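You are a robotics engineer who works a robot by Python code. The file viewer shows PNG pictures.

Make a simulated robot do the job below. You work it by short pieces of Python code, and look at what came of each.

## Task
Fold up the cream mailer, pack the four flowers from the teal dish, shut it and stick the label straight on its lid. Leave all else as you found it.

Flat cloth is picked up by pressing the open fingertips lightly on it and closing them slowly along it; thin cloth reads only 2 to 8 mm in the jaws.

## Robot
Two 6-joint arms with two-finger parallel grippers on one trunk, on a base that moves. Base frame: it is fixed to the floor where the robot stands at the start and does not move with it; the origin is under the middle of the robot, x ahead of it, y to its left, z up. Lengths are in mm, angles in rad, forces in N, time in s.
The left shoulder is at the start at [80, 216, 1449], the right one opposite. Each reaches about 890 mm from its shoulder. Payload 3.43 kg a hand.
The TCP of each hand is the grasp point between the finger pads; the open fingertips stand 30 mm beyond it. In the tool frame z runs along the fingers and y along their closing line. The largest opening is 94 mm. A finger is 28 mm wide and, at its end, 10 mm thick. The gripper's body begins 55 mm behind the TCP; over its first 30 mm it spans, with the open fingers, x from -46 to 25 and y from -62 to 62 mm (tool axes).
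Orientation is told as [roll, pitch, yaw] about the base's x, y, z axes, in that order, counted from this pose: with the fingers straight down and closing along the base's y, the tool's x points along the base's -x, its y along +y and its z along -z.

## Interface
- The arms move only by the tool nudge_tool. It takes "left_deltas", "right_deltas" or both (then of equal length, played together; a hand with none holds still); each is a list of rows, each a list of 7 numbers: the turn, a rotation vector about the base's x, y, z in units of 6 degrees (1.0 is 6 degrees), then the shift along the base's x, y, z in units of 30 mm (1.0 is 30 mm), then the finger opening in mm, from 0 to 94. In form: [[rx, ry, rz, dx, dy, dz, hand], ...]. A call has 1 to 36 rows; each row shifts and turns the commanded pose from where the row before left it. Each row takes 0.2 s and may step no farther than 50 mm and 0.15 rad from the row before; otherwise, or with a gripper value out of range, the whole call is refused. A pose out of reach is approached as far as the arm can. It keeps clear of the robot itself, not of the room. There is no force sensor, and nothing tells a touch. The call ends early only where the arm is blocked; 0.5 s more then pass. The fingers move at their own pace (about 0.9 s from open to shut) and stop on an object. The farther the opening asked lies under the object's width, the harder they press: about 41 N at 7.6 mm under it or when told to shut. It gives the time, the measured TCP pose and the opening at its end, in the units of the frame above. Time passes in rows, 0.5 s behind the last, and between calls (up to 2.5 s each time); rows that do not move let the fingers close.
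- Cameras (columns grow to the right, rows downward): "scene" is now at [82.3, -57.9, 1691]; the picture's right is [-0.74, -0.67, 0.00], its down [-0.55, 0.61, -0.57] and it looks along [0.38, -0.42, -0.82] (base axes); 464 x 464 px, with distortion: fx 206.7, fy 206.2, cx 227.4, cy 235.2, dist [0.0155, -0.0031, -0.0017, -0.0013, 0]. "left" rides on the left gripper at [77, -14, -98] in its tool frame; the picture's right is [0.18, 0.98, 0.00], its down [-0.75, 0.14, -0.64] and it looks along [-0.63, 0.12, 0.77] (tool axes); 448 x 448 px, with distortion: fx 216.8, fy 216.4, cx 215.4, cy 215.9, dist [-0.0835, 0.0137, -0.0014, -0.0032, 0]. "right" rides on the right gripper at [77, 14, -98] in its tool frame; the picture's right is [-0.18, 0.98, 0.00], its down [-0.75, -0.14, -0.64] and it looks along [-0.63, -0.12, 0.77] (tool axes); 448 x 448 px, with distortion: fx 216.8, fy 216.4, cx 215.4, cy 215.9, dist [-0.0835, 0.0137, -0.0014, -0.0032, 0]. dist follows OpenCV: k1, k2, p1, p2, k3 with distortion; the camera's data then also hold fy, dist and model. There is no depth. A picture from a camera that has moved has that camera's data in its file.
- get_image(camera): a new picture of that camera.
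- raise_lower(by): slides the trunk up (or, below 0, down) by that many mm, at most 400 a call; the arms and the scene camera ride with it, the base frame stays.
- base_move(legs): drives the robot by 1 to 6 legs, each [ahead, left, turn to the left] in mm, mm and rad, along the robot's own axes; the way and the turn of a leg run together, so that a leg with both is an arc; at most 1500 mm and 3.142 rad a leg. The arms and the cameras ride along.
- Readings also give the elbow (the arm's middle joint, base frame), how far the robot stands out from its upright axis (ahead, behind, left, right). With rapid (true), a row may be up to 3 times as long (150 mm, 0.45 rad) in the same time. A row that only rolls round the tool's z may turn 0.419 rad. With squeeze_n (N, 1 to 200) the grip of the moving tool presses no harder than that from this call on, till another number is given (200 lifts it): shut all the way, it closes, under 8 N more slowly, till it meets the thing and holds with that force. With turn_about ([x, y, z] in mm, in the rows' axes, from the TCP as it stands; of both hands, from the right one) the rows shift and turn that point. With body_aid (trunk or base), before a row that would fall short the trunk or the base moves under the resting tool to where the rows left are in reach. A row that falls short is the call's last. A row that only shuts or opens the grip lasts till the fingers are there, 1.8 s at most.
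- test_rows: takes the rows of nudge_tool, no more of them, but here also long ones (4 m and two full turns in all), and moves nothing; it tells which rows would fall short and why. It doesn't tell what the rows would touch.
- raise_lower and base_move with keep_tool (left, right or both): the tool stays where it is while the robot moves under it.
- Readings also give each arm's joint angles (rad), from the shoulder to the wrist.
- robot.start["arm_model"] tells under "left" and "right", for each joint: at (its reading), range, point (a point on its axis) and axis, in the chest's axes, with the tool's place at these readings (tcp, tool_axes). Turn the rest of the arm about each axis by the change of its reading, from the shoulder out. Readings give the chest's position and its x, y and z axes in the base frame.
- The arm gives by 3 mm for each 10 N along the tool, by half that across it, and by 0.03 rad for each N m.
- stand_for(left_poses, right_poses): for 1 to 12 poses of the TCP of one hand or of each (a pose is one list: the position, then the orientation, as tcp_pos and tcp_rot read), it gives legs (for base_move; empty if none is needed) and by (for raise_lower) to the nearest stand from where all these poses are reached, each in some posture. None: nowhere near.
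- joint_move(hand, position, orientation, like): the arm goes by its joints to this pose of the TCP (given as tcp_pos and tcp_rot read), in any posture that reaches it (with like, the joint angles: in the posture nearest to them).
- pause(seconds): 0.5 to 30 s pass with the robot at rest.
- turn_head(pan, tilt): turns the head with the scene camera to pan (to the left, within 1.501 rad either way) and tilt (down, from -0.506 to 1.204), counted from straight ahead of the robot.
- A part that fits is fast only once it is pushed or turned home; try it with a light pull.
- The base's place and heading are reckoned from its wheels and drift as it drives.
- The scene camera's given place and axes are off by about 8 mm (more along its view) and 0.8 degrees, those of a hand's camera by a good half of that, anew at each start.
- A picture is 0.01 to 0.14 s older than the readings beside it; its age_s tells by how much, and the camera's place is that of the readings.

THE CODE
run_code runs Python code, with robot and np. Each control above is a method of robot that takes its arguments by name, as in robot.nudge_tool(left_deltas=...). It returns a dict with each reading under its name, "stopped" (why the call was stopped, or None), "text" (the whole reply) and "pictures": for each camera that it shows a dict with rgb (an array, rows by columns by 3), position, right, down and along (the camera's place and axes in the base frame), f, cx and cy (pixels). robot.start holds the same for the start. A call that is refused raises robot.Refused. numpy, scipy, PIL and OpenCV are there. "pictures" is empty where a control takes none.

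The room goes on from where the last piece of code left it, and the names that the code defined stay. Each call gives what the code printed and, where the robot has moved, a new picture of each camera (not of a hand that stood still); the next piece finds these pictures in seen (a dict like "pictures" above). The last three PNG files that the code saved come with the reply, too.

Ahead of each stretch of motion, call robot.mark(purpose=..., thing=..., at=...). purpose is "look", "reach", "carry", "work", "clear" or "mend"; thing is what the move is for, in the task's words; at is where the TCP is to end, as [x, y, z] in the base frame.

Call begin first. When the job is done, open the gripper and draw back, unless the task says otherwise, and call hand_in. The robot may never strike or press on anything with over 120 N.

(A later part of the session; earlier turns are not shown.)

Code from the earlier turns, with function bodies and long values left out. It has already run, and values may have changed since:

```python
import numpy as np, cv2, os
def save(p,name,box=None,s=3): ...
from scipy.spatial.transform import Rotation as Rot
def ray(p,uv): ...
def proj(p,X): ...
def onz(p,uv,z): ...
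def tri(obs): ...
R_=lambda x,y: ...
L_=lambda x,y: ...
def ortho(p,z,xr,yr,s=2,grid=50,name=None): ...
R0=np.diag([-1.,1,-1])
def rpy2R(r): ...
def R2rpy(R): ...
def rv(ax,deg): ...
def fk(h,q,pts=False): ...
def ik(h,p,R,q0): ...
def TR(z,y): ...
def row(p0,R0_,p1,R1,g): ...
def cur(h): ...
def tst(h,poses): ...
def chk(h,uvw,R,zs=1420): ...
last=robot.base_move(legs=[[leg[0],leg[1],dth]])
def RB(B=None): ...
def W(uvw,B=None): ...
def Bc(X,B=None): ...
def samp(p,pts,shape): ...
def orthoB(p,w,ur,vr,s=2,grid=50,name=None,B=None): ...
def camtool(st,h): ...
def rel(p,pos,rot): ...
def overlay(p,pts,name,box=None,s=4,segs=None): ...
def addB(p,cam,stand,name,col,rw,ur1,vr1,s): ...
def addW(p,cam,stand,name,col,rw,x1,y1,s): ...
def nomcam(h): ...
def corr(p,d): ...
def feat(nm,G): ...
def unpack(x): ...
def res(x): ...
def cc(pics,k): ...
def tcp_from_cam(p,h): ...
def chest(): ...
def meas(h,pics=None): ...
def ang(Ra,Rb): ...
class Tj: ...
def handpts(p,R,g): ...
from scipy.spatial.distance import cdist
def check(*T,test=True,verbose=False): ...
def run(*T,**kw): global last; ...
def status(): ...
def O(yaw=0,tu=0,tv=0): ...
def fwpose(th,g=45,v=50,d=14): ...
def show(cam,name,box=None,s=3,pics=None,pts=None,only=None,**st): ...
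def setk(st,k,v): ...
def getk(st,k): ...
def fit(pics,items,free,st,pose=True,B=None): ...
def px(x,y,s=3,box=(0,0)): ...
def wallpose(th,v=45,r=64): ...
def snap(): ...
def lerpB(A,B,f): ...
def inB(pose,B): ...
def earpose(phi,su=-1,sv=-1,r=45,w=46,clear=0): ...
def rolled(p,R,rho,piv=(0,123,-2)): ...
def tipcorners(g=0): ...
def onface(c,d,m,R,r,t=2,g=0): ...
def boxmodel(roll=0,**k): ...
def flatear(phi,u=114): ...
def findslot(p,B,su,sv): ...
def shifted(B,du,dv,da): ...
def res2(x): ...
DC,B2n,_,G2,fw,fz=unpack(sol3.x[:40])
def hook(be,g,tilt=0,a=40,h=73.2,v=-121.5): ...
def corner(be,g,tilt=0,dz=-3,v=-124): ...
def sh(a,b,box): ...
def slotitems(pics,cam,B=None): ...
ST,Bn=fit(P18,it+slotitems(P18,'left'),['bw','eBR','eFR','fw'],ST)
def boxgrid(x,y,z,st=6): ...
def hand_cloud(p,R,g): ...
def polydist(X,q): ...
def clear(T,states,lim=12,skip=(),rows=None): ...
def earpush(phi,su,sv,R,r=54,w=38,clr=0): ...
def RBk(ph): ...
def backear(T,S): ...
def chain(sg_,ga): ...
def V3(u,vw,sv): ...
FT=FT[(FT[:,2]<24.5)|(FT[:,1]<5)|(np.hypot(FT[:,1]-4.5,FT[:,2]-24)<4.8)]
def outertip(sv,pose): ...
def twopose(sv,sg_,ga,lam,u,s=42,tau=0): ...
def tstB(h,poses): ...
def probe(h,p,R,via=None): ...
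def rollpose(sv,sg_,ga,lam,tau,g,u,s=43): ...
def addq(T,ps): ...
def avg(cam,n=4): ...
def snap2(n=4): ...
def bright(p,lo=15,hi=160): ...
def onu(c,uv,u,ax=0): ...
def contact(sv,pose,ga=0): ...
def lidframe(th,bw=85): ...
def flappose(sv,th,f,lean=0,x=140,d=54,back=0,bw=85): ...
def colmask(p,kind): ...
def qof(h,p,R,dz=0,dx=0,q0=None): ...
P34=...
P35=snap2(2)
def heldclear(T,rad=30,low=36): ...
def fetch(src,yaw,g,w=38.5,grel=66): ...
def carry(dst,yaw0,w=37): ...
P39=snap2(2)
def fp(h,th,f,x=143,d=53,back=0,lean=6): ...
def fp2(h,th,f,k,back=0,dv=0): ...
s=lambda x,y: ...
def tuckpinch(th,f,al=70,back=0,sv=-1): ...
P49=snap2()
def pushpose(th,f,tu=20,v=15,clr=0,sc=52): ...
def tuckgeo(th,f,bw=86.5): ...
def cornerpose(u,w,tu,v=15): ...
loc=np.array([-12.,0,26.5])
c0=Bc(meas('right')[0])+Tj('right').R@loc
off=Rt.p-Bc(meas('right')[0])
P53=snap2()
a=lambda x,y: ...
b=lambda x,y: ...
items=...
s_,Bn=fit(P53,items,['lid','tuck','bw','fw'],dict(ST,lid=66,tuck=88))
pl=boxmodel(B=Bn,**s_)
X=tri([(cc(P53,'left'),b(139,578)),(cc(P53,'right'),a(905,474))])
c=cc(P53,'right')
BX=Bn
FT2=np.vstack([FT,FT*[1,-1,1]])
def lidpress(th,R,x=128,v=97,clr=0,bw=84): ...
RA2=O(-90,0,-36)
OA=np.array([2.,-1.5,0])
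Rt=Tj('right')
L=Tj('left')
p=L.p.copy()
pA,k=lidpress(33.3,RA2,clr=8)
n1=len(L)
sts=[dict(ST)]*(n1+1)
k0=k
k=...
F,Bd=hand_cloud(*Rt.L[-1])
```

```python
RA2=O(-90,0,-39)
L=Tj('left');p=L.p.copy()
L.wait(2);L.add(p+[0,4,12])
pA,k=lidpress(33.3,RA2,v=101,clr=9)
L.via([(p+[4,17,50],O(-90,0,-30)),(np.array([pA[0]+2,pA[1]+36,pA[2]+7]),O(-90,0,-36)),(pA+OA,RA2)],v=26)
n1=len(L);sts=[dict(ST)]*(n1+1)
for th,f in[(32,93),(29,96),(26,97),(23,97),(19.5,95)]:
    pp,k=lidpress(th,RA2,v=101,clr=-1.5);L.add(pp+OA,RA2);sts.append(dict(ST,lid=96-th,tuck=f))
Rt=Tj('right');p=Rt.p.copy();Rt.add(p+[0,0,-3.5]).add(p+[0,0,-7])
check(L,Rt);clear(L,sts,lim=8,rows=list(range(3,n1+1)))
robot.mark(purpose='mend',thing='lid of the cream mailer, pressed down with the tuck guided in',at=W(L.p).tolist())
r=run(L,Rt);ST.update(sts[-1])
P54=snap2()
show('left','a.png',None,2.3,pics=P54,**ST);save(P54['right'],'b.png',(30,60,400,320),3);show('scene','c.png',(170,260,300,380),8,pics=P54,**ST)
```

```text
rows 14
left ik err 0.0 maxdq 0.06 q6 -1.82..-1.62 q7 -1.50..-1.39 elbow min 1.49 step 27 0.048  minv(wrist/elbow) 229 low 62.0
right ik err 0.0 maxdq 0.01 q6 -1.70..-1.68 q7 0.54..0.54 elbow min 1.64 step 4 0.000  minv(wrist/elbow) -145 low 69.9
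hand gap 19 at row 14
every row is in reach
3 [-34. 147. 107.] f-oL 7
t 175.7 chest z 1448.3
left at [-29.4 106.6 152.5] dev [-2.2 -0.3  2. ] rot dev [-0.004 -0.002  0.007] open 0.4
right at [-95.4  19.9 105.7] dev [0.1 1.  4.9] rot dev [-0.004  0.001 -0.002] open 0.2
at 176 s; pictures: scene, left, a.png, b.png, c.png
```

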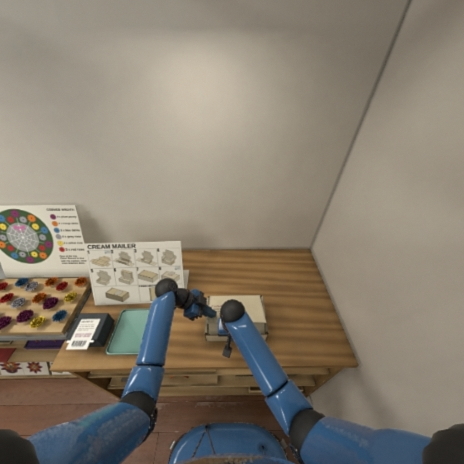

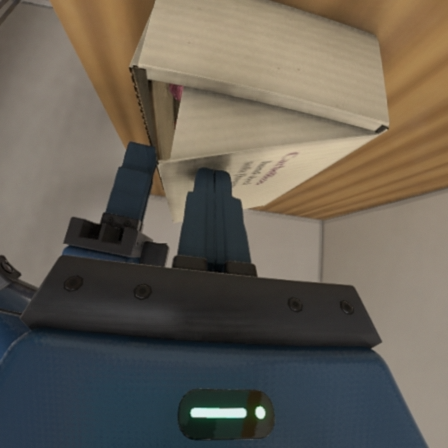

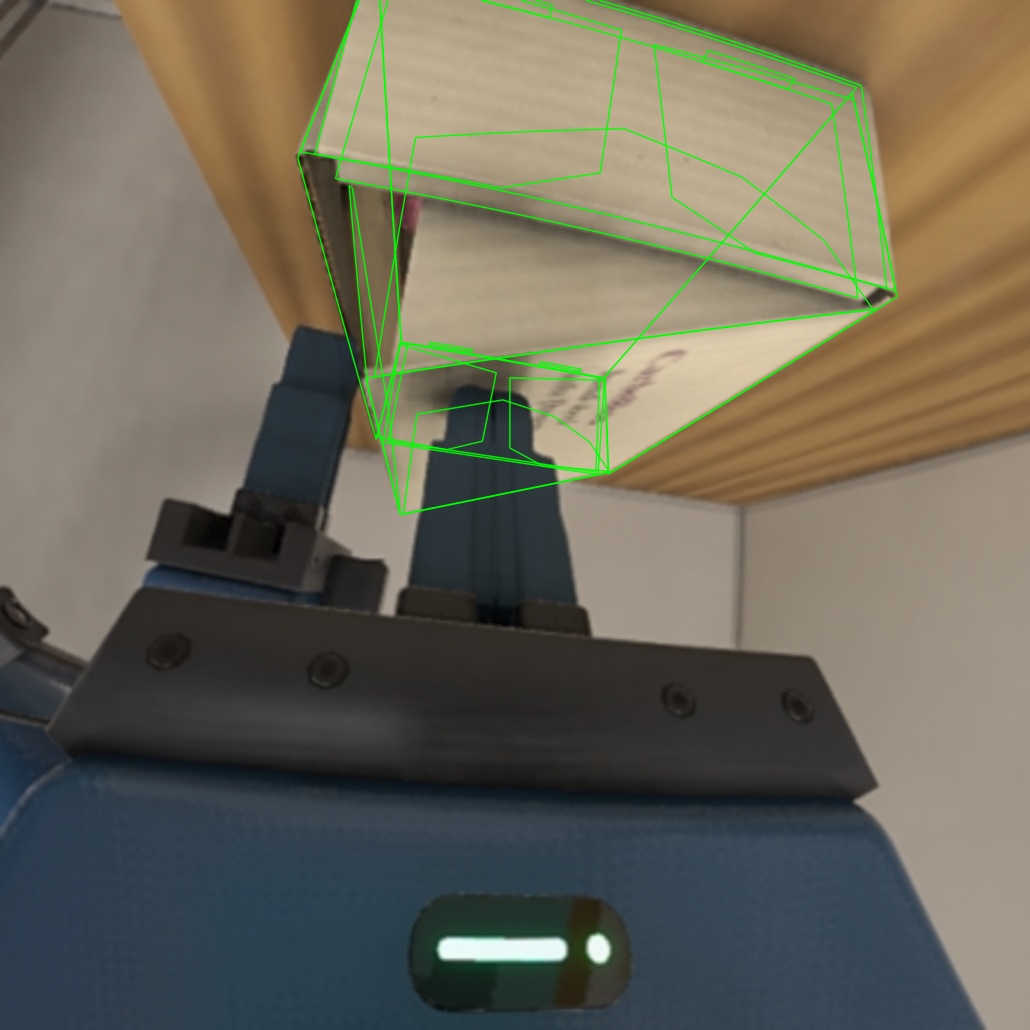

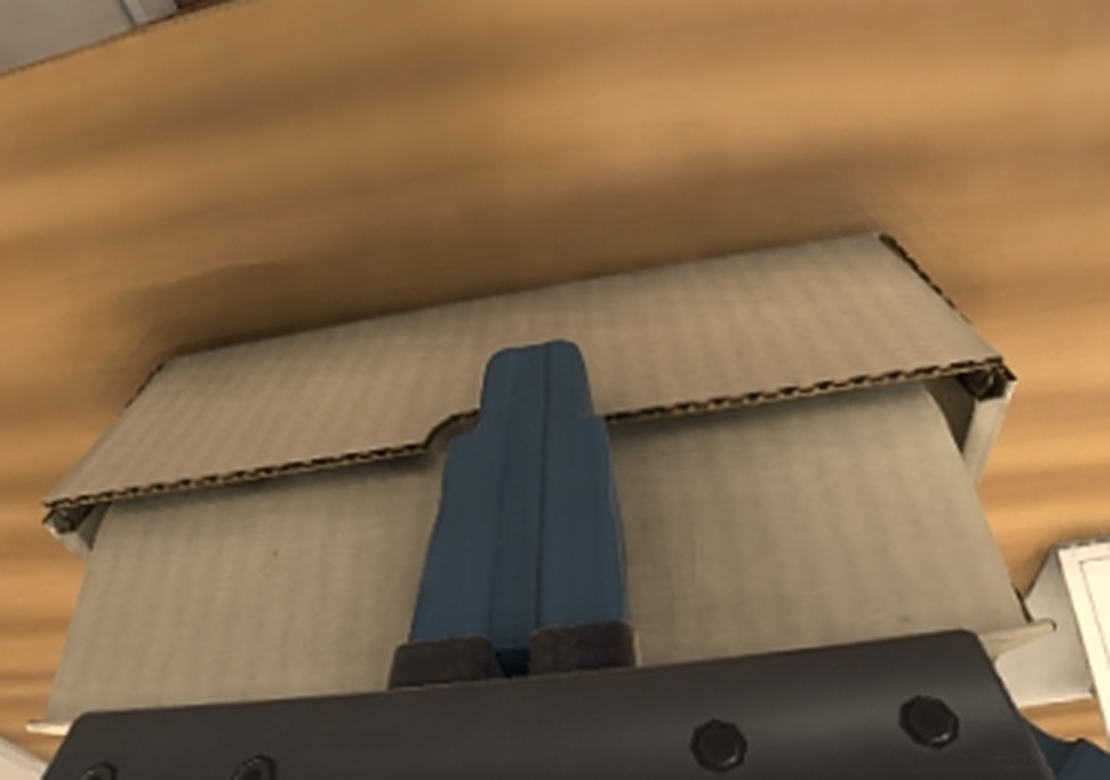

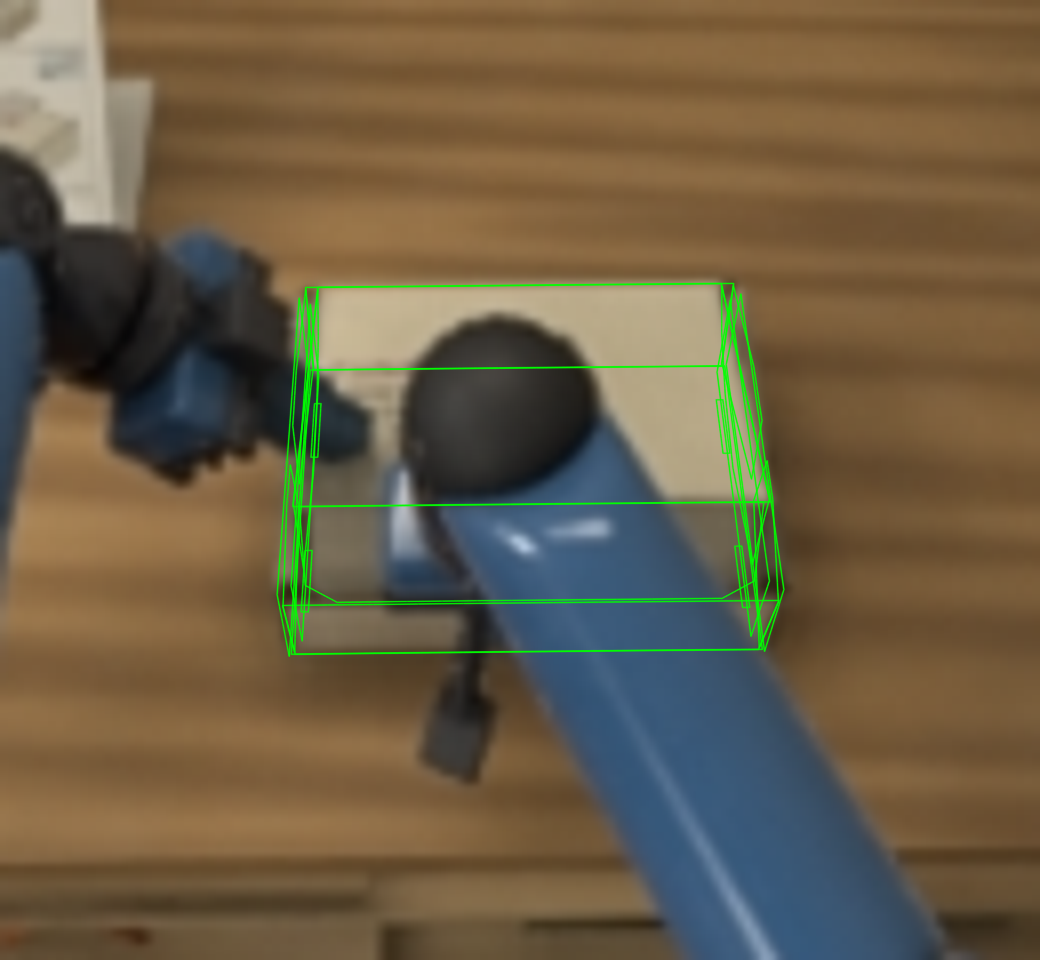

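```python
Rt=Tj('right');p=Rt.p.copy()
Rt.add(p+[-1,0,7]).add(p+[-8,-2,20])
Rt.via([([-98,-15,160],O(0,5)),([-55,-45,185],O(0,6)),([-15,-50,190],O(0,6))],v=32)
L=Tj('left');L.wait(2);sts=[dict(ST)]*3
for th,f in[(17,93),(13,91),(9,88),(5,86),(1.5,84),(-1,82)]:
    pp,k=lidpress(th,RA2,v=101,clr=-1.5);L.add(pp+OA,RA2);sts.append(dict(ST,lid=96-th,tuck=f))
check(L,Rt);clear(Rt,sts,lim=10);clear(L,sts,lim=8,skip=('lid',))
robot.mark(purpose='work',thing='lid of the cream mailer, pressed shut',at=W(L.p).tolist())
r=run(L,Rt);ST.update(sts[-1])
P55=snap2()
show('left','a.png',None,2.3,pics=P55,only=['lid','oL','fw','bw'],**ST);show('right','b.png',None,2.3,pics=P55,only=['lid','oL','oR','fw','bw'],**ST);save(P55['scene'],'c.png',(170,260,300,380),8)
```

```text
rows 8
left ik err 0.0 maxdq 0.02 q6 -1.68..-1.57 q7 -1.53..-1.45 elbow min 1.45 step 9 0.000  minv(wrist/elbow) 236 low 73.4
right ik err 0.0 maxdq 0.10 q6 -1.89..-1.68 q7 0.30..0.54 elbow min 1.63 step 32 0.010  minv(wrist/elbow) -156 low 69.9
hand gap 19 at row 0
every row is in reach
0 [-95.  19. 101.] f-fw 0, f-tuck 5
1 [-96.  19. 108.] f-fw 2, f-tuck 8
t 178.4 chest z 1447.8
left at [-39.8 107.2 106.2] dev [-1.   0.2  0.7] rot dev [-0.003  0.002  0.003] open 0.4
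right at [-14.5 -50.5 188.9] dev [ 0.5 -0.5 -1.1] rot dev [-0.004  0.004  0.002] open 0.2
at 178 s; pictures: scene, right, left, a.png, b.png, c.png
```

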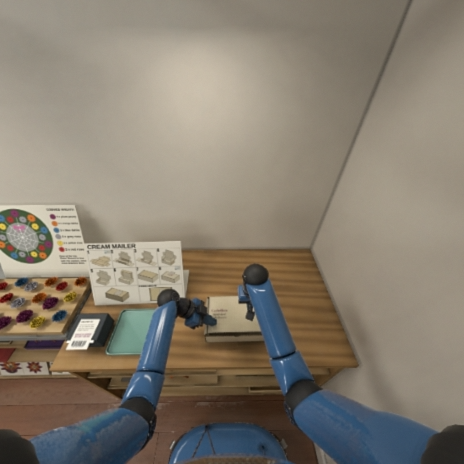

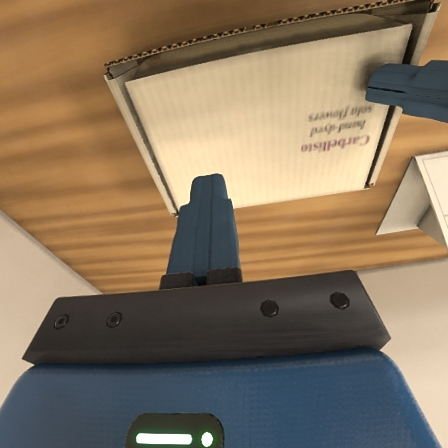

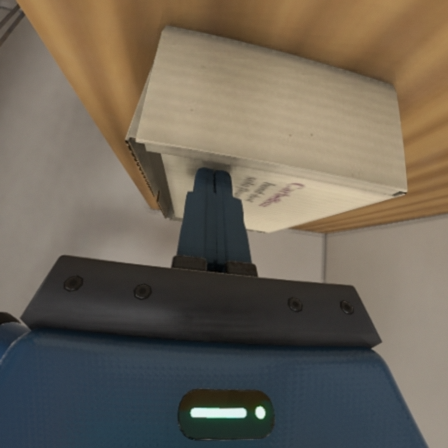

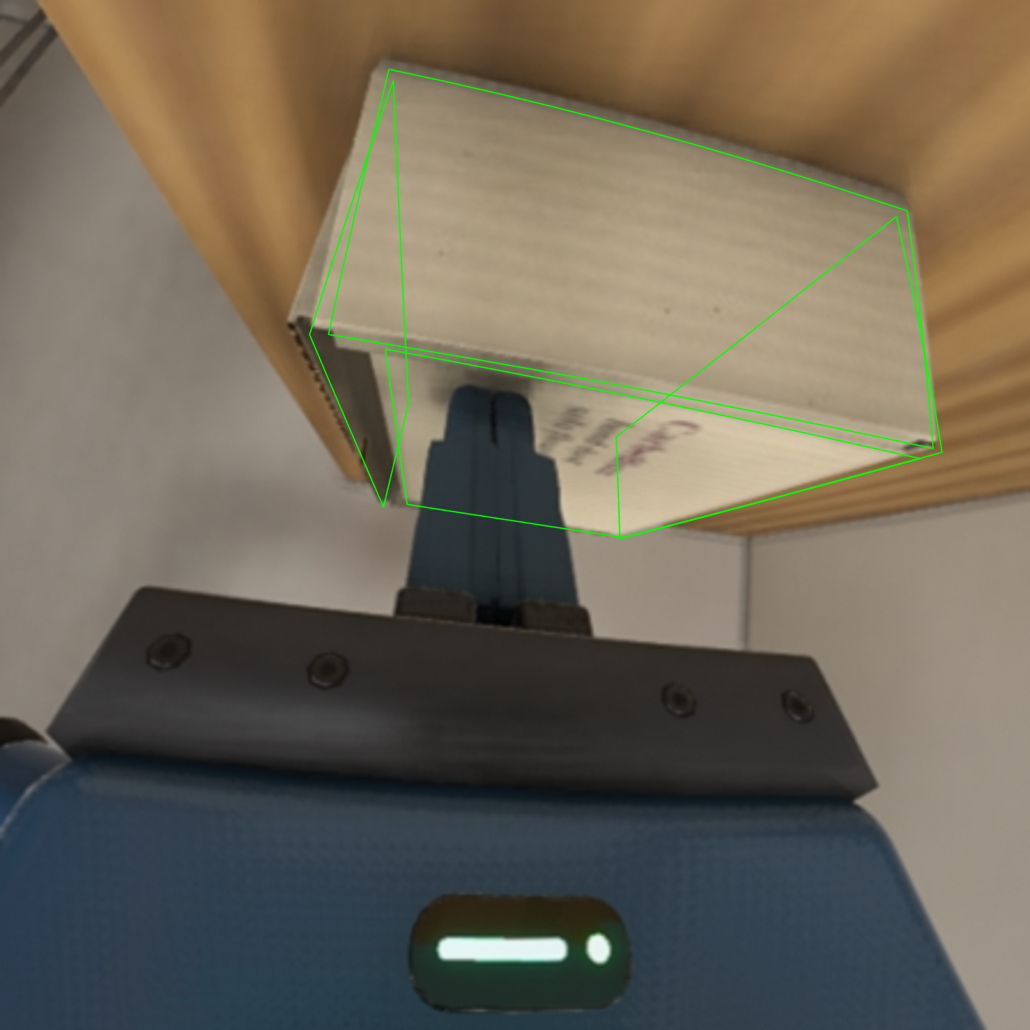

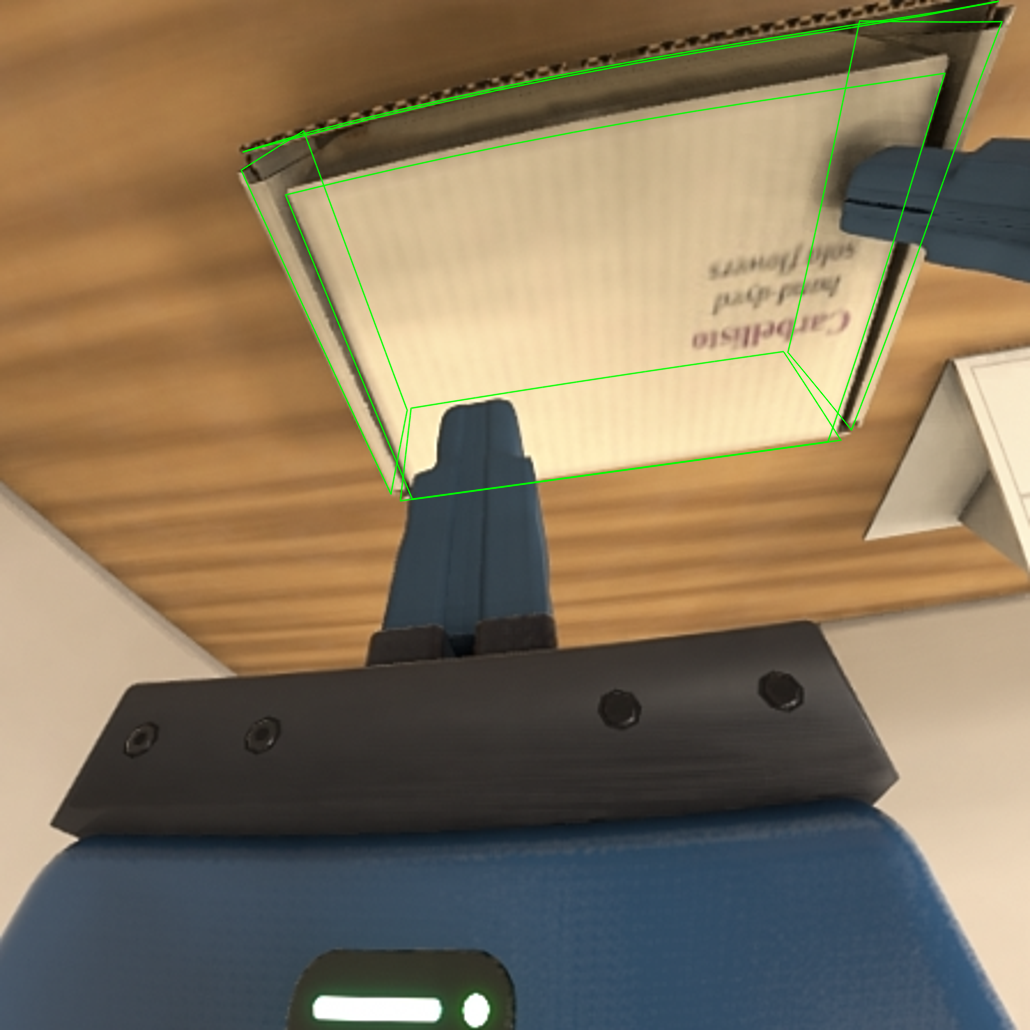

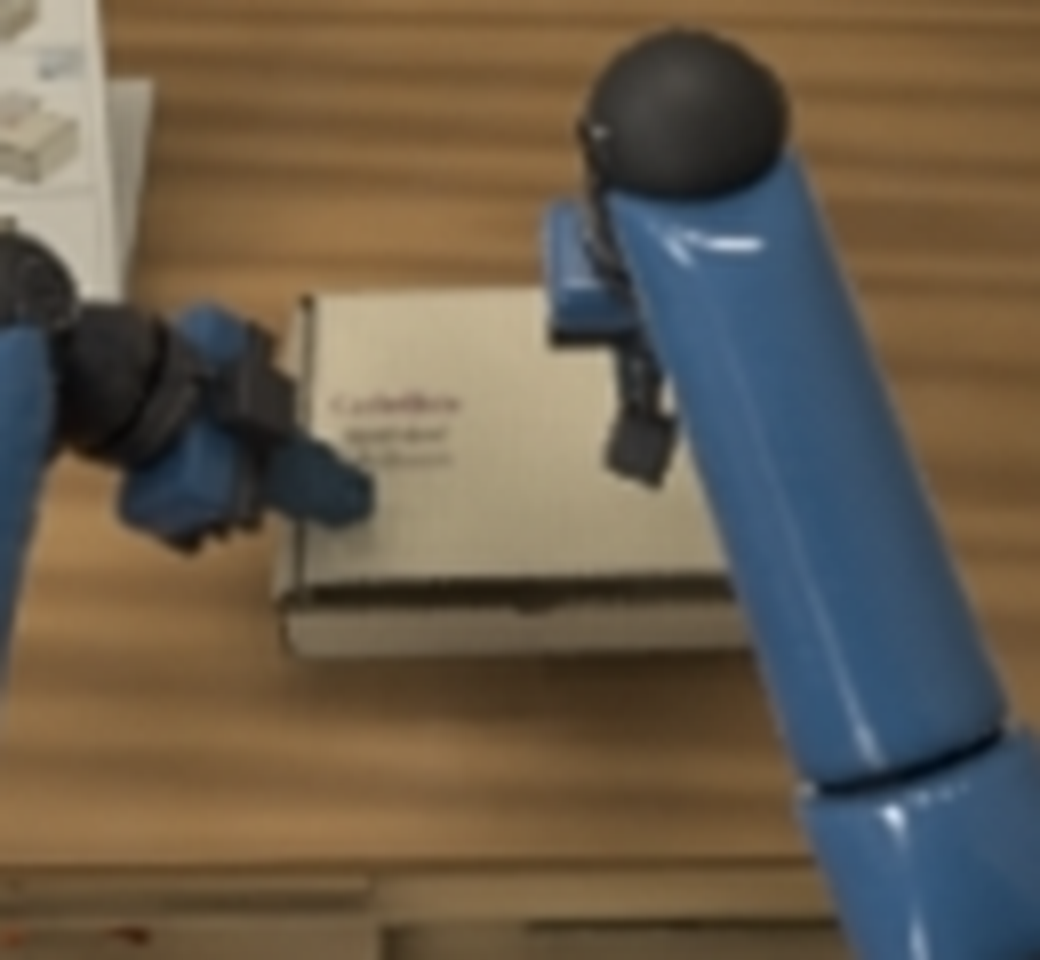

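```python
P55s=avg('scene',10)
save(P55s,'a.png',(60,305,120,357),18);save(P49['right'],'b.png',(120,0,180,50),16);save(P39['left'],'c.png',(340,220,448,360),7)
X=tri([(cc(P34,'left'),px(510,117,2.4)),(cc(P35,'left'),px(375,127,4,(100,60)))]);print('far right corner',Bc(X[0]).round(1),X[1])
```

```text
far right corner [-13.3 557.8  69.2] [0.5, 0.5]
at 178 s; pictures: a.png, b.png, c.png
```

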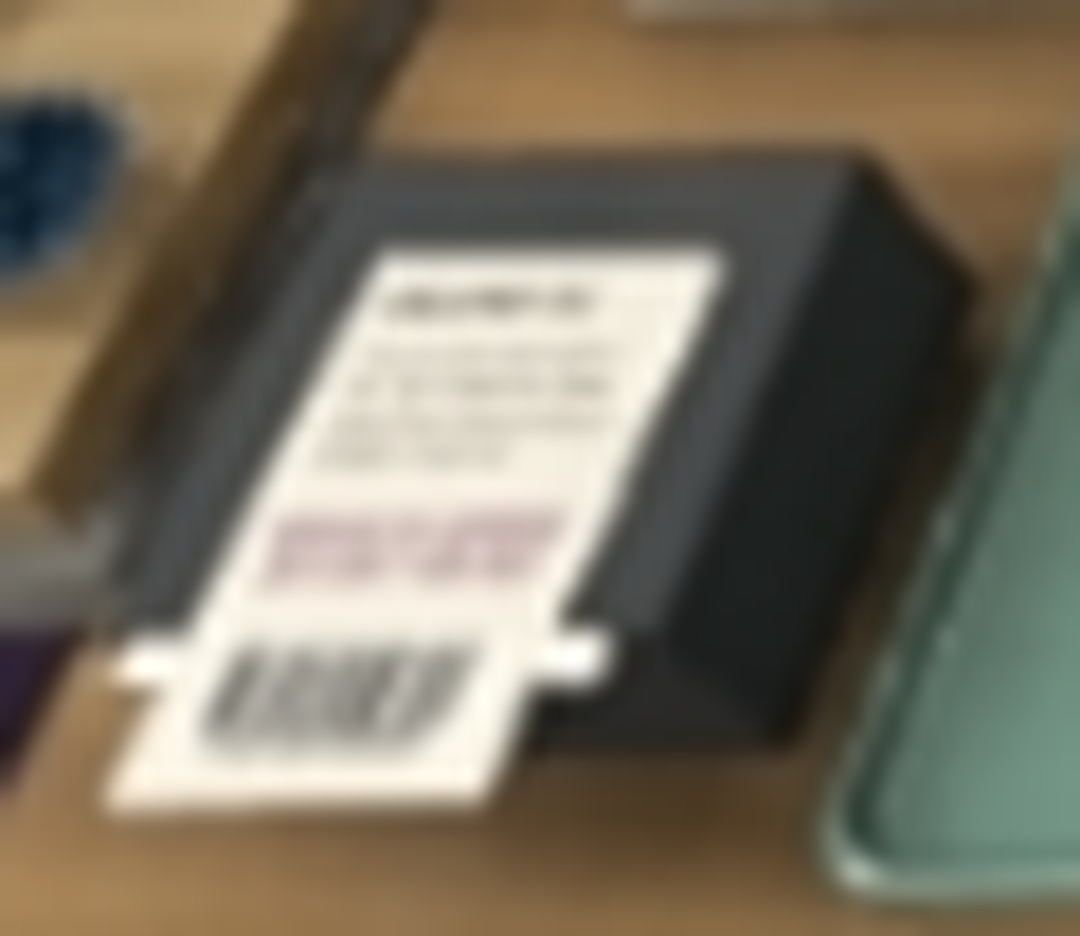

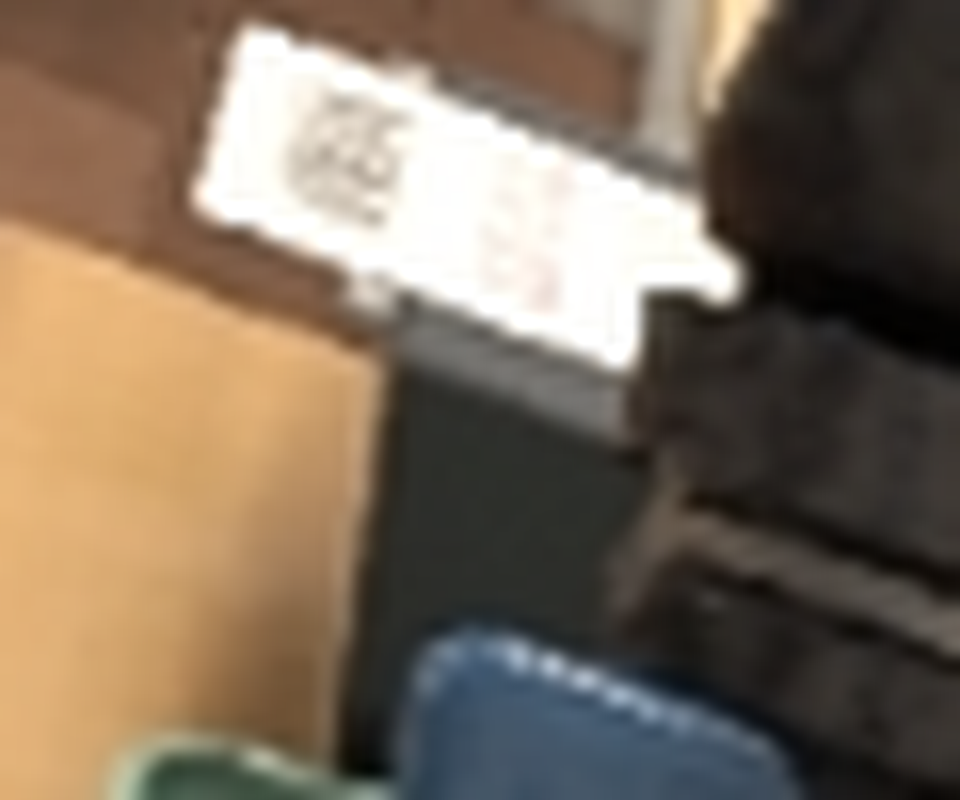

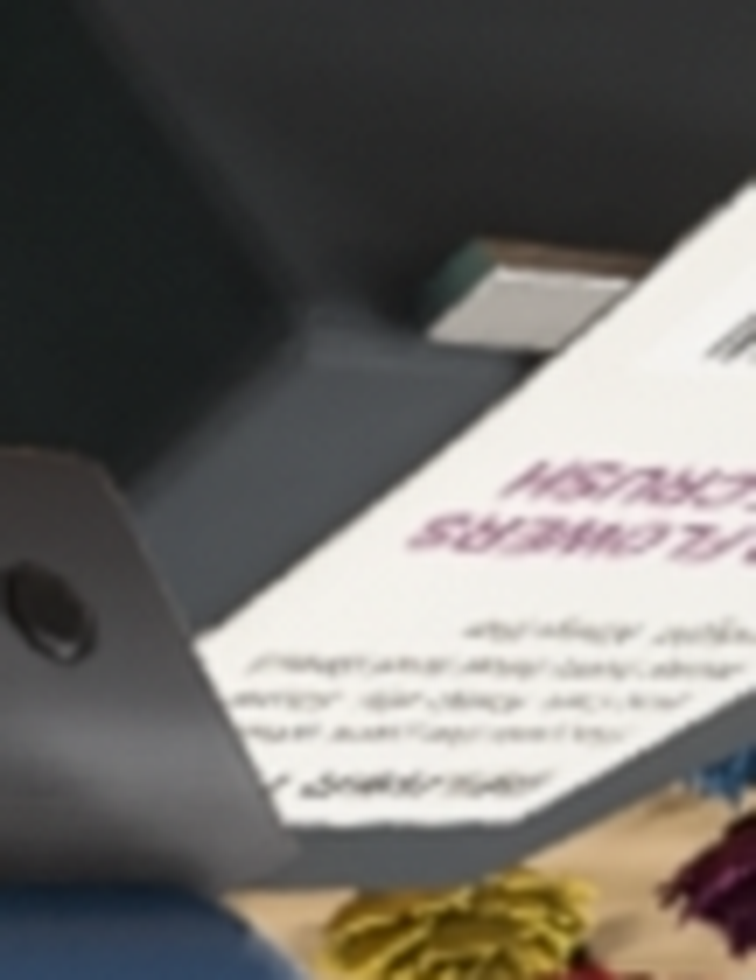

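```python
s=lambda x,y:px(x,y,18,(60,305));a=lambda x,y:px(x,y,16,(120,0));b=lambda x,y:px(x,y,7,(340,220))
cs=corr(P55s,DC['scene']);cr=cc(P49,'right');cl=cc(P39,'left')
z=W([0,0,69.2])[2]
print('scene at w69',[Bc(onz(cs,s(*xy),z)).round(1) for xy in((728,246),(380,248),(95,812),(488,808),(612,682),(110,682))])
print('front right',Bc(tri([(cs,s(488,808)),(cr,a(190,208))])[0]).round(1),'front left',Bc(tri([(cs,s(95,812)),(cr,a(240,20))])[0]).round(1))
print('P39 right edge',[Bc(onz(cl,b(*xy),z)).round(1) for xy in((756,175),(550,352),(195,640))],'far left',Bc(onz(cl,b(525,820),z)).round(1),'left edge',Bc(onz(cl,b(756,686),z)).round(1),'bar',[Bc(onz(cl,b(*xy),z-1)).round(1) for xy in((497,266),(427,340),(630,280))])
c=cc(P34,'left');print('P34 right edge',[Bc(onz(c,px(*xy,2.4),z)).round(1) for xy in((510,117),(250,68),(2,27),(524,2))],'bar',[Bc(onz(c,px(*xy,2.4),z-1)).round(1) for xy in((8,108),(45,111))])
c=cc(P35,'left');print('P35 right edge',[Bc(onz(c,xy,z)).round(1) for xy in((193.4,91.4),(100,76),(1,62),(204.5,1))])
print('table edge',Bc(onz(cs,(90,371),W([0,0,-2])[2])).round(),Bc(onz(cs,(240,369),W([0,0,-2])[2])).round())
cp,cR=chest();print('chest',Bc(cp).round(),np.degrees(np.arctan2(cR[1,0],cR[0,0])-BX['a']).round(2))
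```

```text
scene at w69 [array([ -7.2, 559.1,  69.2]), array([ -6.6, 638.1,  69.2]), array([-125.5,  635. ,   69.2]), array([-125.9,  555.1,   69.2]), array([-101.7,  541.3,   69.2]), array([-100.1,  646.3,   69.2])]
front right [-128.   551.4   75.1] front left [-128.1  630.8   74.6]
P39 right edge [array([-111.8,  564.1,   69.2]), array([-92.1, 564.4,  69.2]), array([-47.5, 564.6,  69.2])] far left [ -4.6 648.   69.2] left edge [-40.4 646.1  69.2] bar [array([-99.6, 552.8,  68.2]), array([-91.2, 553.9,  68.2]), array([-99.6, 565.9,  68.2])]
P34 right edge [array([-12.9, 557.7,  69.2]), array([-59.2, 557.6,  69.2]), array([-101.6,  557.4,   69.2]), array([-13.3, 574.3,  69.2])] bar [array([-106.2,  545.3,   68.2]), array([-99.2, 545.8,  68.2])]
P35 right edge [array([-13.8, 558. ,  69.2]), array([-37.1, 557.8,  69.2]), array([-61.4, 557.7,  69.2]), array([-13.6, 576.1,  69.2])]
table edge [-177.  550.   -2.] [-178.  -14.   -2.]
chest [-525.   33.  645.] -0.0
at 178 s; pictures: none, as the robot has not moved
```

```python
def OL(pitch=0,yaw=0,flip=False):
    "fingers level toward +u (then yawed, pitched down), closing upright; camera on the left"
    R=np.array([[0,0,1.],[1,0,0],[0,1,0]])
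    if flip: R=R@np.diag([-1,-1,1.])
    return rv([0,0,1],yaw)@rv([0,1,0],pitch)@R
print(np.round(O(-90,90)-OL(),2).max())
for nm,p,R in[('pre',[-175,598,72.5],OL()),('grasp',[-137.5,598,72.5],OL()),('lift',[-140,598,110],OL()),('c1',[-80,450,130],OL(0,-10)),('c2',[-50,300,130],OL(0,-10)),('c3',[-50,150,130],OL(5,-5)),('over',[-60,-13,120],OL(5)),('place',[-62,-13,92],OL(6)),('out',[-100,-13,96],OL(6))]:
    out=[]
    for dx in(0,-60,-120):
        q,e,PP=qof('left',np.array(p,float),R,dx=dx);out.append('%s e%.0f elb%s'%(q[[0,1,3,4,5,6]].round(2),e,PP[3].round()))
    print(nm,' | '.join(out))
    print('   ',tstB('left',[(np.array([-40,300,170.]),O(-90,45,-10),20),(np.array(p,float),R,20)])[:200])
```

```text
0.0
pre [ 1.33  0.01  1.33  1.32 -1.21 -3.  ] e94 elb[  89.  254. -362.] | [ 1.17  0.05  1.28  1.33 -1.05 -3.  ] e91 elb[ 102.  267. -360.] | [ 1.02  0.12  1.2   1.33 -0.91 -3.  ] e89 elb[ 122.  284. -355.]
    left hand would fall short: row 2 (row 2: the arm would meet the robot's body; short by 273.0 mm and 0.646 rad; another posture of the arm reaches the last pose; with body_aid the robot looks for a pl
grasp [ 1.23  0.03  1.3   1.33 -1.11 -3.  ] e92 elb[  96.  262. -361.] | [ 1.07  0.09  1.24  1.33 -0.96 -3.  ] e89 elb[ 113.  278. -357.] | [ 0.94  0.17  1.14  1.34 -0.82 -3.  ] e89 elb[ 138.  296. -350.]
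    left hand would fall short: row 2 (row 2: the arm would meet the robot's body; short by 243.0 mm and 0.593 rad; another posture of the arm reaches the last pose; with body_aid the robot looks for a pl
lift [ 1.25  0.02  1.38  1.36 -1.17 -3.  ] e76 elb[  94.  258. -361.] | [ 1.1   0.08  1.31  1.36 -1.02 -3.  ] e74 elb[ 110.  274. -358.] | [ 0.96  0.16  1.22  1.36 -0.88 -3.  ] e73 elb[ 133.  293. -352.]
    left hand would fall short: row 2 (row 2: the arm would meet the robot's body; short by 242.0 mm and 0.611 rad; another posture of the arm reaches the last pose; with body_aid the robot looks for a pl
c1 [ 0.93 -0.16  1.59  1.39 -1.06 -3.  ] e63 elb[  67.  198. -363.] | [ 0.78 -0.07  1.49  1.39 -0.91 -3.  ] e59 elb[  89.  225. -364.] | [ 0.66  0.05  1.37  1.39 -0.78 -3.  ] e59 elb[ 123.  249. -360.]
    left hand would fall short: row 2 (row 2: the arm would meet the robot's body; short by 99.0 mm and 0.489 rad; another posture of the arm reaches the last pose; with body_aid the robot looks for a pla
c2 [ 0.36 -0.34  1.73  1.4  -0.5  -3.  ] e55 elb[  -2.  185. -353.] | [ 0.29 -0.2   1.6   1.4  -0.43 -3.  ] e50 elb[  46.  206. -362.] | [ 0.24 -0.05  1.45  1.4  -0.38 -3.  ] e49 elb[  98.  220. -364.]
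    left hand would fall short: row 2 (row 2: joint 6 at its end (1 is at the shoulder); short by 14.0 mm and 0.279 rad; another posture of the arm reaches the last pose; with body_aid the robot looks for
c3 [-0.4  -0.32  1.55  0.91  0.4  -2.41] e0 elb[   7.  246. -356.] | [-0.31 -0.17  1.43  0.79  0.32 -2.31] e0 elb[  55.  224. -363.] | [-0.25 -0.01  1.27  0.63  0.28 -2.17] e0 elb[ 111.  208. -363.]
    left hand would fall short: row 2 (row 2: the arm can't take that pose from this posture; short by 47.0 mm and 0.209 rad; another posture of the arm reaches the last pose; with body_aid the robot look
over [-0.97 -0.01  1.23 -1.71 -0.97  0.37] e0 elb[  98.  189. -363.] | [-0.83  0.1   1.09 -1.79 -0.85  0.43] e0 elb[ 130.  162. -357.] | [-0.72  0.25  0.89  1.23  0.77 -2.61] e0 elb[ 174.  134. -342.]
    every row is in reach
place [-0.97  0.03  1.1   1.39  0.99 -2.67] e0 elb[ 106.  177. -361.] | [-0.83  0.15  0.95 -1.86 -0.87  0.54] e0 elb[ 140.  150. -353.] | [-0.72  0.31  0.7   1.13  0.81 -2.46] e0 elb[ 190.  119. -333.]
    every row is in reach
out [-1.08 -0.04  1.18  1.46  1.08 -2.72] e0 elb[  91.  195. -363.] | [-0.91  0.06  1.07 -1.77 -0.94  0.47] e0 elb[ 115.  170. -359.] | [-0.79  0.19  0.9   1.25  0.83 -2.58] e0 elb[ 154.  141. -349.]
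    left hand would fall short: row 2 (row 2: the arm would meet the robot's body; short by 8.0 mm and 0.017 rad; the last pose is in reach with the trunk moved by -100.0 mm; with body_aid the robot looks
at 178 s; pictures: scene
```

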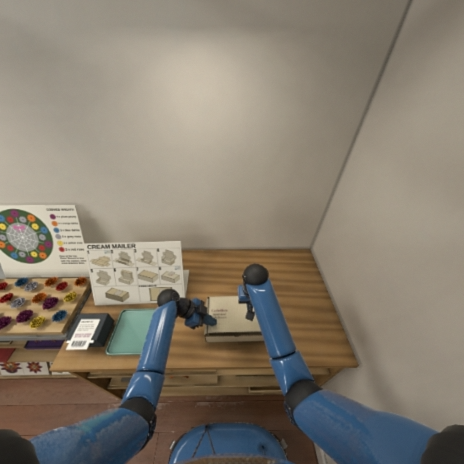

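```python
am=robot.start['arm_model']['left'];print([j['range'] for j in am['joints']] if isinstance(am,dict) and 'joints' in am else am)
PS=[('pre',[-178,598,72.5],OL()),('grasp',[-137.5,598,72.5],OL()),('lift',[-140,598,110],OL()),('c1',[-80,450,130],OL(0,-5)),('c2',[-50,300,130],OL(0,-5)),('c3',[-50,150,130],OL(5,-3)),('over',[-60,-13,120],OL(5)),('place',[-62,-13,92],OL(6)),('out',[-95,-13,96],OL(6))]
for dx,dz in((0,0),(0,-100),(-90,0)):
    q=np.array([1.2,.1,0,1.1,-1.3,1.3,-.8]);print(dx,dz)
    for nm,p,R in PS:
        q,e,PP=qof('left',np.array(p,float),R,dx=dx,dz=dz,q0=q);print('  ',nm,q[[0,1,3,4,5,6]].round(2),round(e),'elb',PP[3].round(),'wr',PP[5].round())
def pose6(p,R):
    Rw=RB()@R;return W(p).tolist()+Rot.from_matrix(Rw@R0.T).as_euler('xyz').tolist()
print(np.abs(rpy2R(pose6(*PS[0][1:])[3:])-RB()@PS[0][2]).max())
print(robot.stand_for(left_poses=[pose6(np.array(p,float),R) for nm,p,R in PS])['text'])
```

```text
{'at': [-0.6147, 0.33598, 0.0, 1.62071, 0.0, -1.95669, 0.61488], 'range': [[-1.8675, 1.8675], [-1.15192, 2.16421], [0.0, 0.0], [0.03491, 2.56563], [-2.86234, 2.86234], [-2.00713, 2.00713], [-3.00197, 3.00197]], 'point': [[79.7, 215.8, 102.1], [79.7, 215.8, 0.2], [109.0, 195.1, -102.4], [205.9, 126.7, -329.7], [294.2, 64.3, -325.8], [457.6, -51.1, -244.5], [457.7, -51.1, -314.5]], 'axis': [[-0.0002, 0.0001, 1.0], [-0.5768, -0.8169, 0.0], [0.0, 0.0, 0.0], [-0.5768, -0.8169, 0.0], [-0.7568, 0.5343, -0.3765], [-0.5768, -0.8169, -0.0001], [-0.0002, 0.0001, 1.0]], 'slides': [False, False, False, False, False, False, False], 'tcp': [457.7, -51.1, -449.5], 'tool_axes': [[-1.0, 0.0, -0.0002], [0.0, 1.0, -0.0001], [0.0002, -0.0001, -1.0]]}
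0 0
   pre [ 1.4   0.29  0.56 -1.45  1.44 -0.73] 0 elb [ 104.  354. -336.] wr [ 142.  565. -573.]
   grasp [ 1.29  0.35  0.46 -1.37  1.37 -0.78] 0 elb [ 125.  369. -327.] wr [ 182.  565. -573.]
   lift [ 1.29  0.19  0.88 -1.43  1.33 -0.52] 0 elb [ 108.  315. -349.] wr [ 180.  565. -535.]
   c1 [ 0.94 -0.13  1.32 -1.35  1.07 -0.43] 0 elb [  74.  208. -364.] wr [ 241.  435. -515.]
   c2 [ 0.35 -0.31  1.47 -0.87  0.59 -0.79] 0 elb [  10.  190. -356.] wr [ 271.  285. -515.]
   c3 [-0.43 -0.31  1.54  1.02  0.45 -2.5 ] 0 elb [  10.  248. -356.] wr [ 271.  128. -497.]
   over [-0.97 -0.01  1.23  1.43  0.97 -2.77] 0 elb [  99.  189. -363.] wr [ 261.  -46. -507.]
   place [-0.97  0.03  1.1   1.39  0.99 -2.67] 0 elb [ 106.  177. -361.] wr [ 259.  -46. -532.]
   out [-1.06 -0.03  1.18  1.45  1.06 -2.71] 0 elb [  92.  193. -363.] wr [ 226.  -46. -528.]
0 -100
   pre [ 1.4   0.05  1.27 -1.53  1.4  -0.25] 0 elb [  90.  271. -360.] wr [ 142.  565. -473.]
   grasp [ 1.29  0.08  1.24 -1.5   1.29 -0.26] 0 elb [  98.  279. -358.] wr [ 182.  565. -473.]
   lift [ 1.29  0.04  1.41 -1.54  1.29 -0.13] 0 elb [  94.  266. -360.] wr [ 180.  565. -435.]
   c1 [ 0.94 -0.22  1.74 -1.54  1.03 -0.06] 0 elb [  54.  181. -362.] wr [ 241.  435. -415.]
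   c2 [ 0.35 -0.41  1.88 -1.36  0.45 -0.23] 0 elb [ -23.  178. -347.] wr [ 271.  285. -415.]
   c3 [-0.43 -0.4   1.93 -1.43 -0.38 -0.12] 0 elb [ -16.  260. -348.] wr [ 271.  128. -398.]
   over [-0.97 -0.1   1.65 -1.48 -0.97 -0.04] 0 elb [  80.  215. -364.] wr [ 261.  -46. -408.]
   place [-0.97 -0.09  1.56 -1.51 -0.96  0.05] 0 elb [  82.  212. -364.] wr [ 259.  -46. -432.]
   out [-1.06 -0.14  1.62 -1.5  -1.06  0.04] 0 elb [  73.  228. -364.] wr [ 226.  -46. -428.]
-90 0
   pre [ 1.16  0.49  0.22 -1.25  1.3  -0.91] 3 elb [ 160.  401. -303.] wr [ 231.  563. -569.]
   grasp [ 1.06  0.51  0.22 -1.18  1.21 -0.91] 10 elb [ 181.  398. -299.] wr [ 270.  558. -561.]
   lift [ 1.07  0.33  0.66 -1.28  1.16 -0.64] 0 elb [ 152.  349. -331.] wr [ 270.  565. -535.]
   c1 [ 0.72  0.05  1.13 -1.22  0.88 -0.52] 0 elb [ 120.  251. -360.] wr [ 331.  435. -515.]
   c2 [ 0.24 -0.08  1.27 -0.75  0.5  -0.89] 0 elb [  87.  218. -364.] wr [ 361.  285. -515.]
   c3 [-0.3  -0.09  1.35  0.85  0.33 -2.37] 0 elb [  84.  215. -364.] wr [ 361.  128. -498.]
   over [-0.77  0.17  1.    1.3   0.8  -2.67] 0 elb [ 150.  148. -351.] wr [ 351.  -46. -507.]
   place [-0.77  0.22  0.84  1.22  0.83 -2.54] 0 elb [ 163.  135. -345.] wr [ 349.  -46. -532.]
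   out [-0.84  0.13  0.98  1.31  0.87 -2.63] 0 elb [ 136.  153. -354.] wr [ 316.  -46. -528.]
7.216449660063518e-16
legs: [[0.0, -75.0, 0.0]]
by: -300.0
at 178 s; pictures: scene
```

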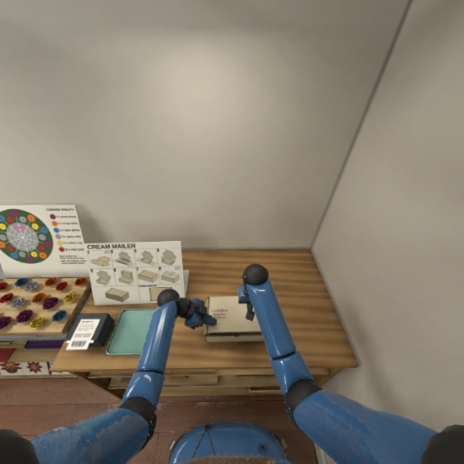

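```python
cp,cR=chest()
q=np.array(last['left_joint angles']);a,b,PP=fk('left',q,True);LW=np.linalg.norm(a-PP[5]);print(LW)
def wrist_ok(x,y,z):
    R=O(-60,20);wc=Bc(cp+cR@np.array([x,y,z]));wf=Bc(cp+cR@np.array([max(x,380) if y<500 else 300,y,max(z,-480)]))
    t=tstB('left',[(wf+LW*R[:,2],R,20),(wc+LW*R[:,2],R,20)])
    return 'every row' in t,t
for z in(-572,-532,-490):
    out=[]
    for y in(-46,50,130,215,285,360,435,500,565):
        lo,hi=100,380
        if not wrist_ok(hi if y<480 else 230,y,z)[0]: out.append((y,None));continue
        if y>=480: hi=230
        while hi-lo>12:
            m=(lo+hi)/2
            if wrist_ok(m,y,z)[0]: hi=m
            else: lo=m
        out.append((y,round(hi)))
    print(z,out)
```

```text
205.0000466418839
-572 [(-46, None), (50, 170), (130, 126), (215, 109), (285, 214), (360, 214), (435, 109), (500, 108), (565, 108)]
-532 [(-46, 231), (50, 170), (130, 126), (215, 109), (285, 231), (360, 240), (435, 109), (500, 108), (565, 108)]
-490 [(-46, 231), (50, 170), (130, 126), (215, 109), (285, 249), (360, 266), (435, 196), (500, 108), (565, 108)]
at 178 s; pictures: scene
```

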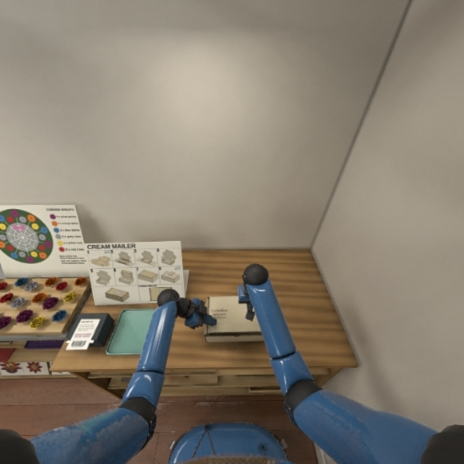

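```python
from scipy.interpolate import PchipInterpolator
def fkB(h,q):
    cp,cR=chest();a,b=fk(h,q);return Bc(cp+cR@a),RB().T@cR@b
L=Tj('left');p=L.p.copy()
L.add(p+[0,3,12],None,0).add(p+[0,12,34],None,0)
qa=qof('left',L.p,L.R)[0]
qb=qof('left',np.array([-30,190,175.]),O(-90,45,-8),q0=qa)[0]
qc=qof('left',np.array([-10,300,178.]),OL(14,8),q0=np.array([.15,-.2,0,1.5,0,0,-1.55]))[0];print(qa.round(2),qb.round(2),qc.round(2))
qc[4]=-.05;qc[5]=0;qc[6]=-1.5
qd=qof('left',np.array([-35,420,140.]),OL(0,14),q0=np.array([.5,-.2,0,1.4,-.7,.6,-1]))[0]
qe=qof('left',np.array([-140,530,100.]),OL(0,4),q0=np.array([1.1,0,0,1.1,-1.3,1.2,-.6]))[0]
qf=qof('left',np.array([-178,597,73.5]),OL(),q0=np.array([1.4,.29,0,.56,-1.45,1.44,-.73]))[0]
Q=np.array([qa,qb,qc,qd,qe,qf]);print(Q.round(2))
fq=PchipInterpolator(np.arange(6),Q);tt=np.linspace(0,5,1001);PR=[fkB('left',fq(t)) for t in tt]
cost=np.r_[0,np.cumsum([max(np.linalg.norm(a[0]-b[0])/38,ang(a[1],b[1])/.14,np.abs(fq(t1)-fq(t0)).max()/.25) for a,b,t0,t1 in zip(PR[:-1],PR[1:],tt[:-1],tt[1:])])]
n=int(np.ceil(cost[-1]));ts=np.interp(np.linspace(0,cost[-1],n+1),cost,tt)
for t in ts[1:]:
    L.add(*fkB('left',fq(t)),24);PP=fk('left',fq(t),True)[2];print(round(t,2),L.p.round(),fq(t)[[4,5,6]].round(2),PP[5].round())
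clear(L,ST,lim=20,rows=list(range(2,30)))
print(len(L),robot.test_rows(left_deltas=L.rows())['text'])
```

```text
[-0.    0.14  0.    1.57  0.69 -1.68 -1.48] [-0.14 -0.23  0.    2.02 -0.   -1.   -1.37] [ 0.1  -0.31  0.    1.8  -0.23 -0.17 -1.34]
[[-0.    0.14  0.    1.57  0.69 -1.68 -1.48]
 [-0.14 -0.23  0.    2.02 -0.   -1.   -1.37]
 [ 0.1  -0.31  0.    1.8  -0.05  0.   -1.5 ]
 [ 0.52 -0.22  0.    1.44 -0.7   0.44 -0.92]
 [ 1.21 -0.04  0.    1.12 -1.36  1.19 -0.53]
 [ 1.4   0.28  0.    0.58 -1.46  1.44 -0.71]]
0.12 [-44. 124. 132.] [ 0.56 -1.61 -1.46] [ 464.  201. -341.]
0.25 [-47. 133. 129.] [ 0.44 -1.54 -1.43] [ 441.  191. -336.]
0.37 [-48. 145. 131.] [ 0.33 -1.46 -1.41] [ 420.  184. -331.]
0.5 [-47. 158. 137.] [ 0.22 -1.37 -1.4 ] [ 399.  180. -327.]
0.65 [-44. 172. 147.] [ 0.13 -1.27 -1.38] [ 380.  177. -324.]
0.8 [-39. 184. 161.] [ 0.05 -1.15 -1.38] [ 363.  177. -323.]
0.99 [-30. 190. 175.] [-0.   -1.01 -1.37] [ 350.  177. -327.]
1.18 [-19. 196. 186.] [-0.01 -0.83 -1.38] [ 343.  182. -337.]
1.35 [ -9. 208. 195.] [-0.02 -0.65 -1.41] [ 338.  190. -351.]
1.52 [ -1. 227. 203.] [-0.03 -0.46 -1.44] [ 333.  202. -368.]
1.69 [  1. 250. 209.] [-0.03 -0.27 -1.47] [ 327.  215. -387.]
1.9 [ -1. 279. 213.] [-0.04 -0.07 -1.5 ] [ 321.  232. -408.]
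2.17 [ -8. 315. 206.] [-0.09  0.09 -1.47] [ 314.  252. -433.]
2.41 [-14. 348. 189.] [-0.24  0.2  -1.33] [ 310.  274. -456.]
2.65 [-21. 379. 167.] [-0.43  0.29 -1.16] [ 305.  298. -478.]
2.9 [-30. 409. 146.] [-0.63  0.39 -0.98] [ 296.  326. -498.]
3.16 [-46. 441. 134.] [-0.82  0.55 -0.84] [ 280.  360. -515.]
3.38 [-67. 471. 129.] [-1.    0.74 -0.73] [ 257.  398. -525.]
3.59 [-94. 497. 121.] [-1.16  0.93 -0.63] [ 228.  434. -532.]
3.82 [-123.  518.  109.] [-1.3   1.1  -0.55] [ 198.  465. -539.]
4.17 [-150.  540.   93.] [-1.39  1.25 -0.53] [ 170.  496. -552.]
4.59 [-171.  568.   80.] [-1.44  1.38 -0.58] [ 149.  532. -566.]
5.0 [-178.  597.   74.] [-1.46  1.44 -0.71] [ 142.  564. -572.]
4 [-47. 133. 129.] f-oL 18
25 every row is in reach
at 178 s; pictures: scene
```

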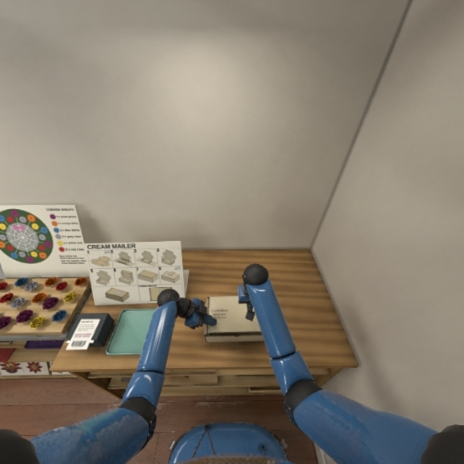

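```python
L=Tj('left');p=L.p.copy()
L.add(p+[0,1,8],None,0).add(p+[0,6,24],None,0).add(p+[0,18,42],None,0)
robot.mark(purpose='clear',thing='lid of the cream mailer',at=W(L.p).tolist())
r=run(L)
P56=snap2()
save(P56['left'],'a.png',(100,0,430,260),3.2);save(P56['right'],'b.png',(80,0,448,240),3)
save(P55['right'],'c.png',(80,0,448,240),3)
```

```text
t 179.5 chest z 1448.4
left at [-40.7 125.9 147.3] dev [-1.9  1.  -0.2] rot dev [0.001 0.005 0.004] open 0.4
right at [-14.4 -50.4 189.2] dev [ 0.6 -0.4 -0.8] rot dev [-0.004  0.004  0.002] open 0.2
at 179 s; pictures: scene, left, a.png, b.png, c.png
```

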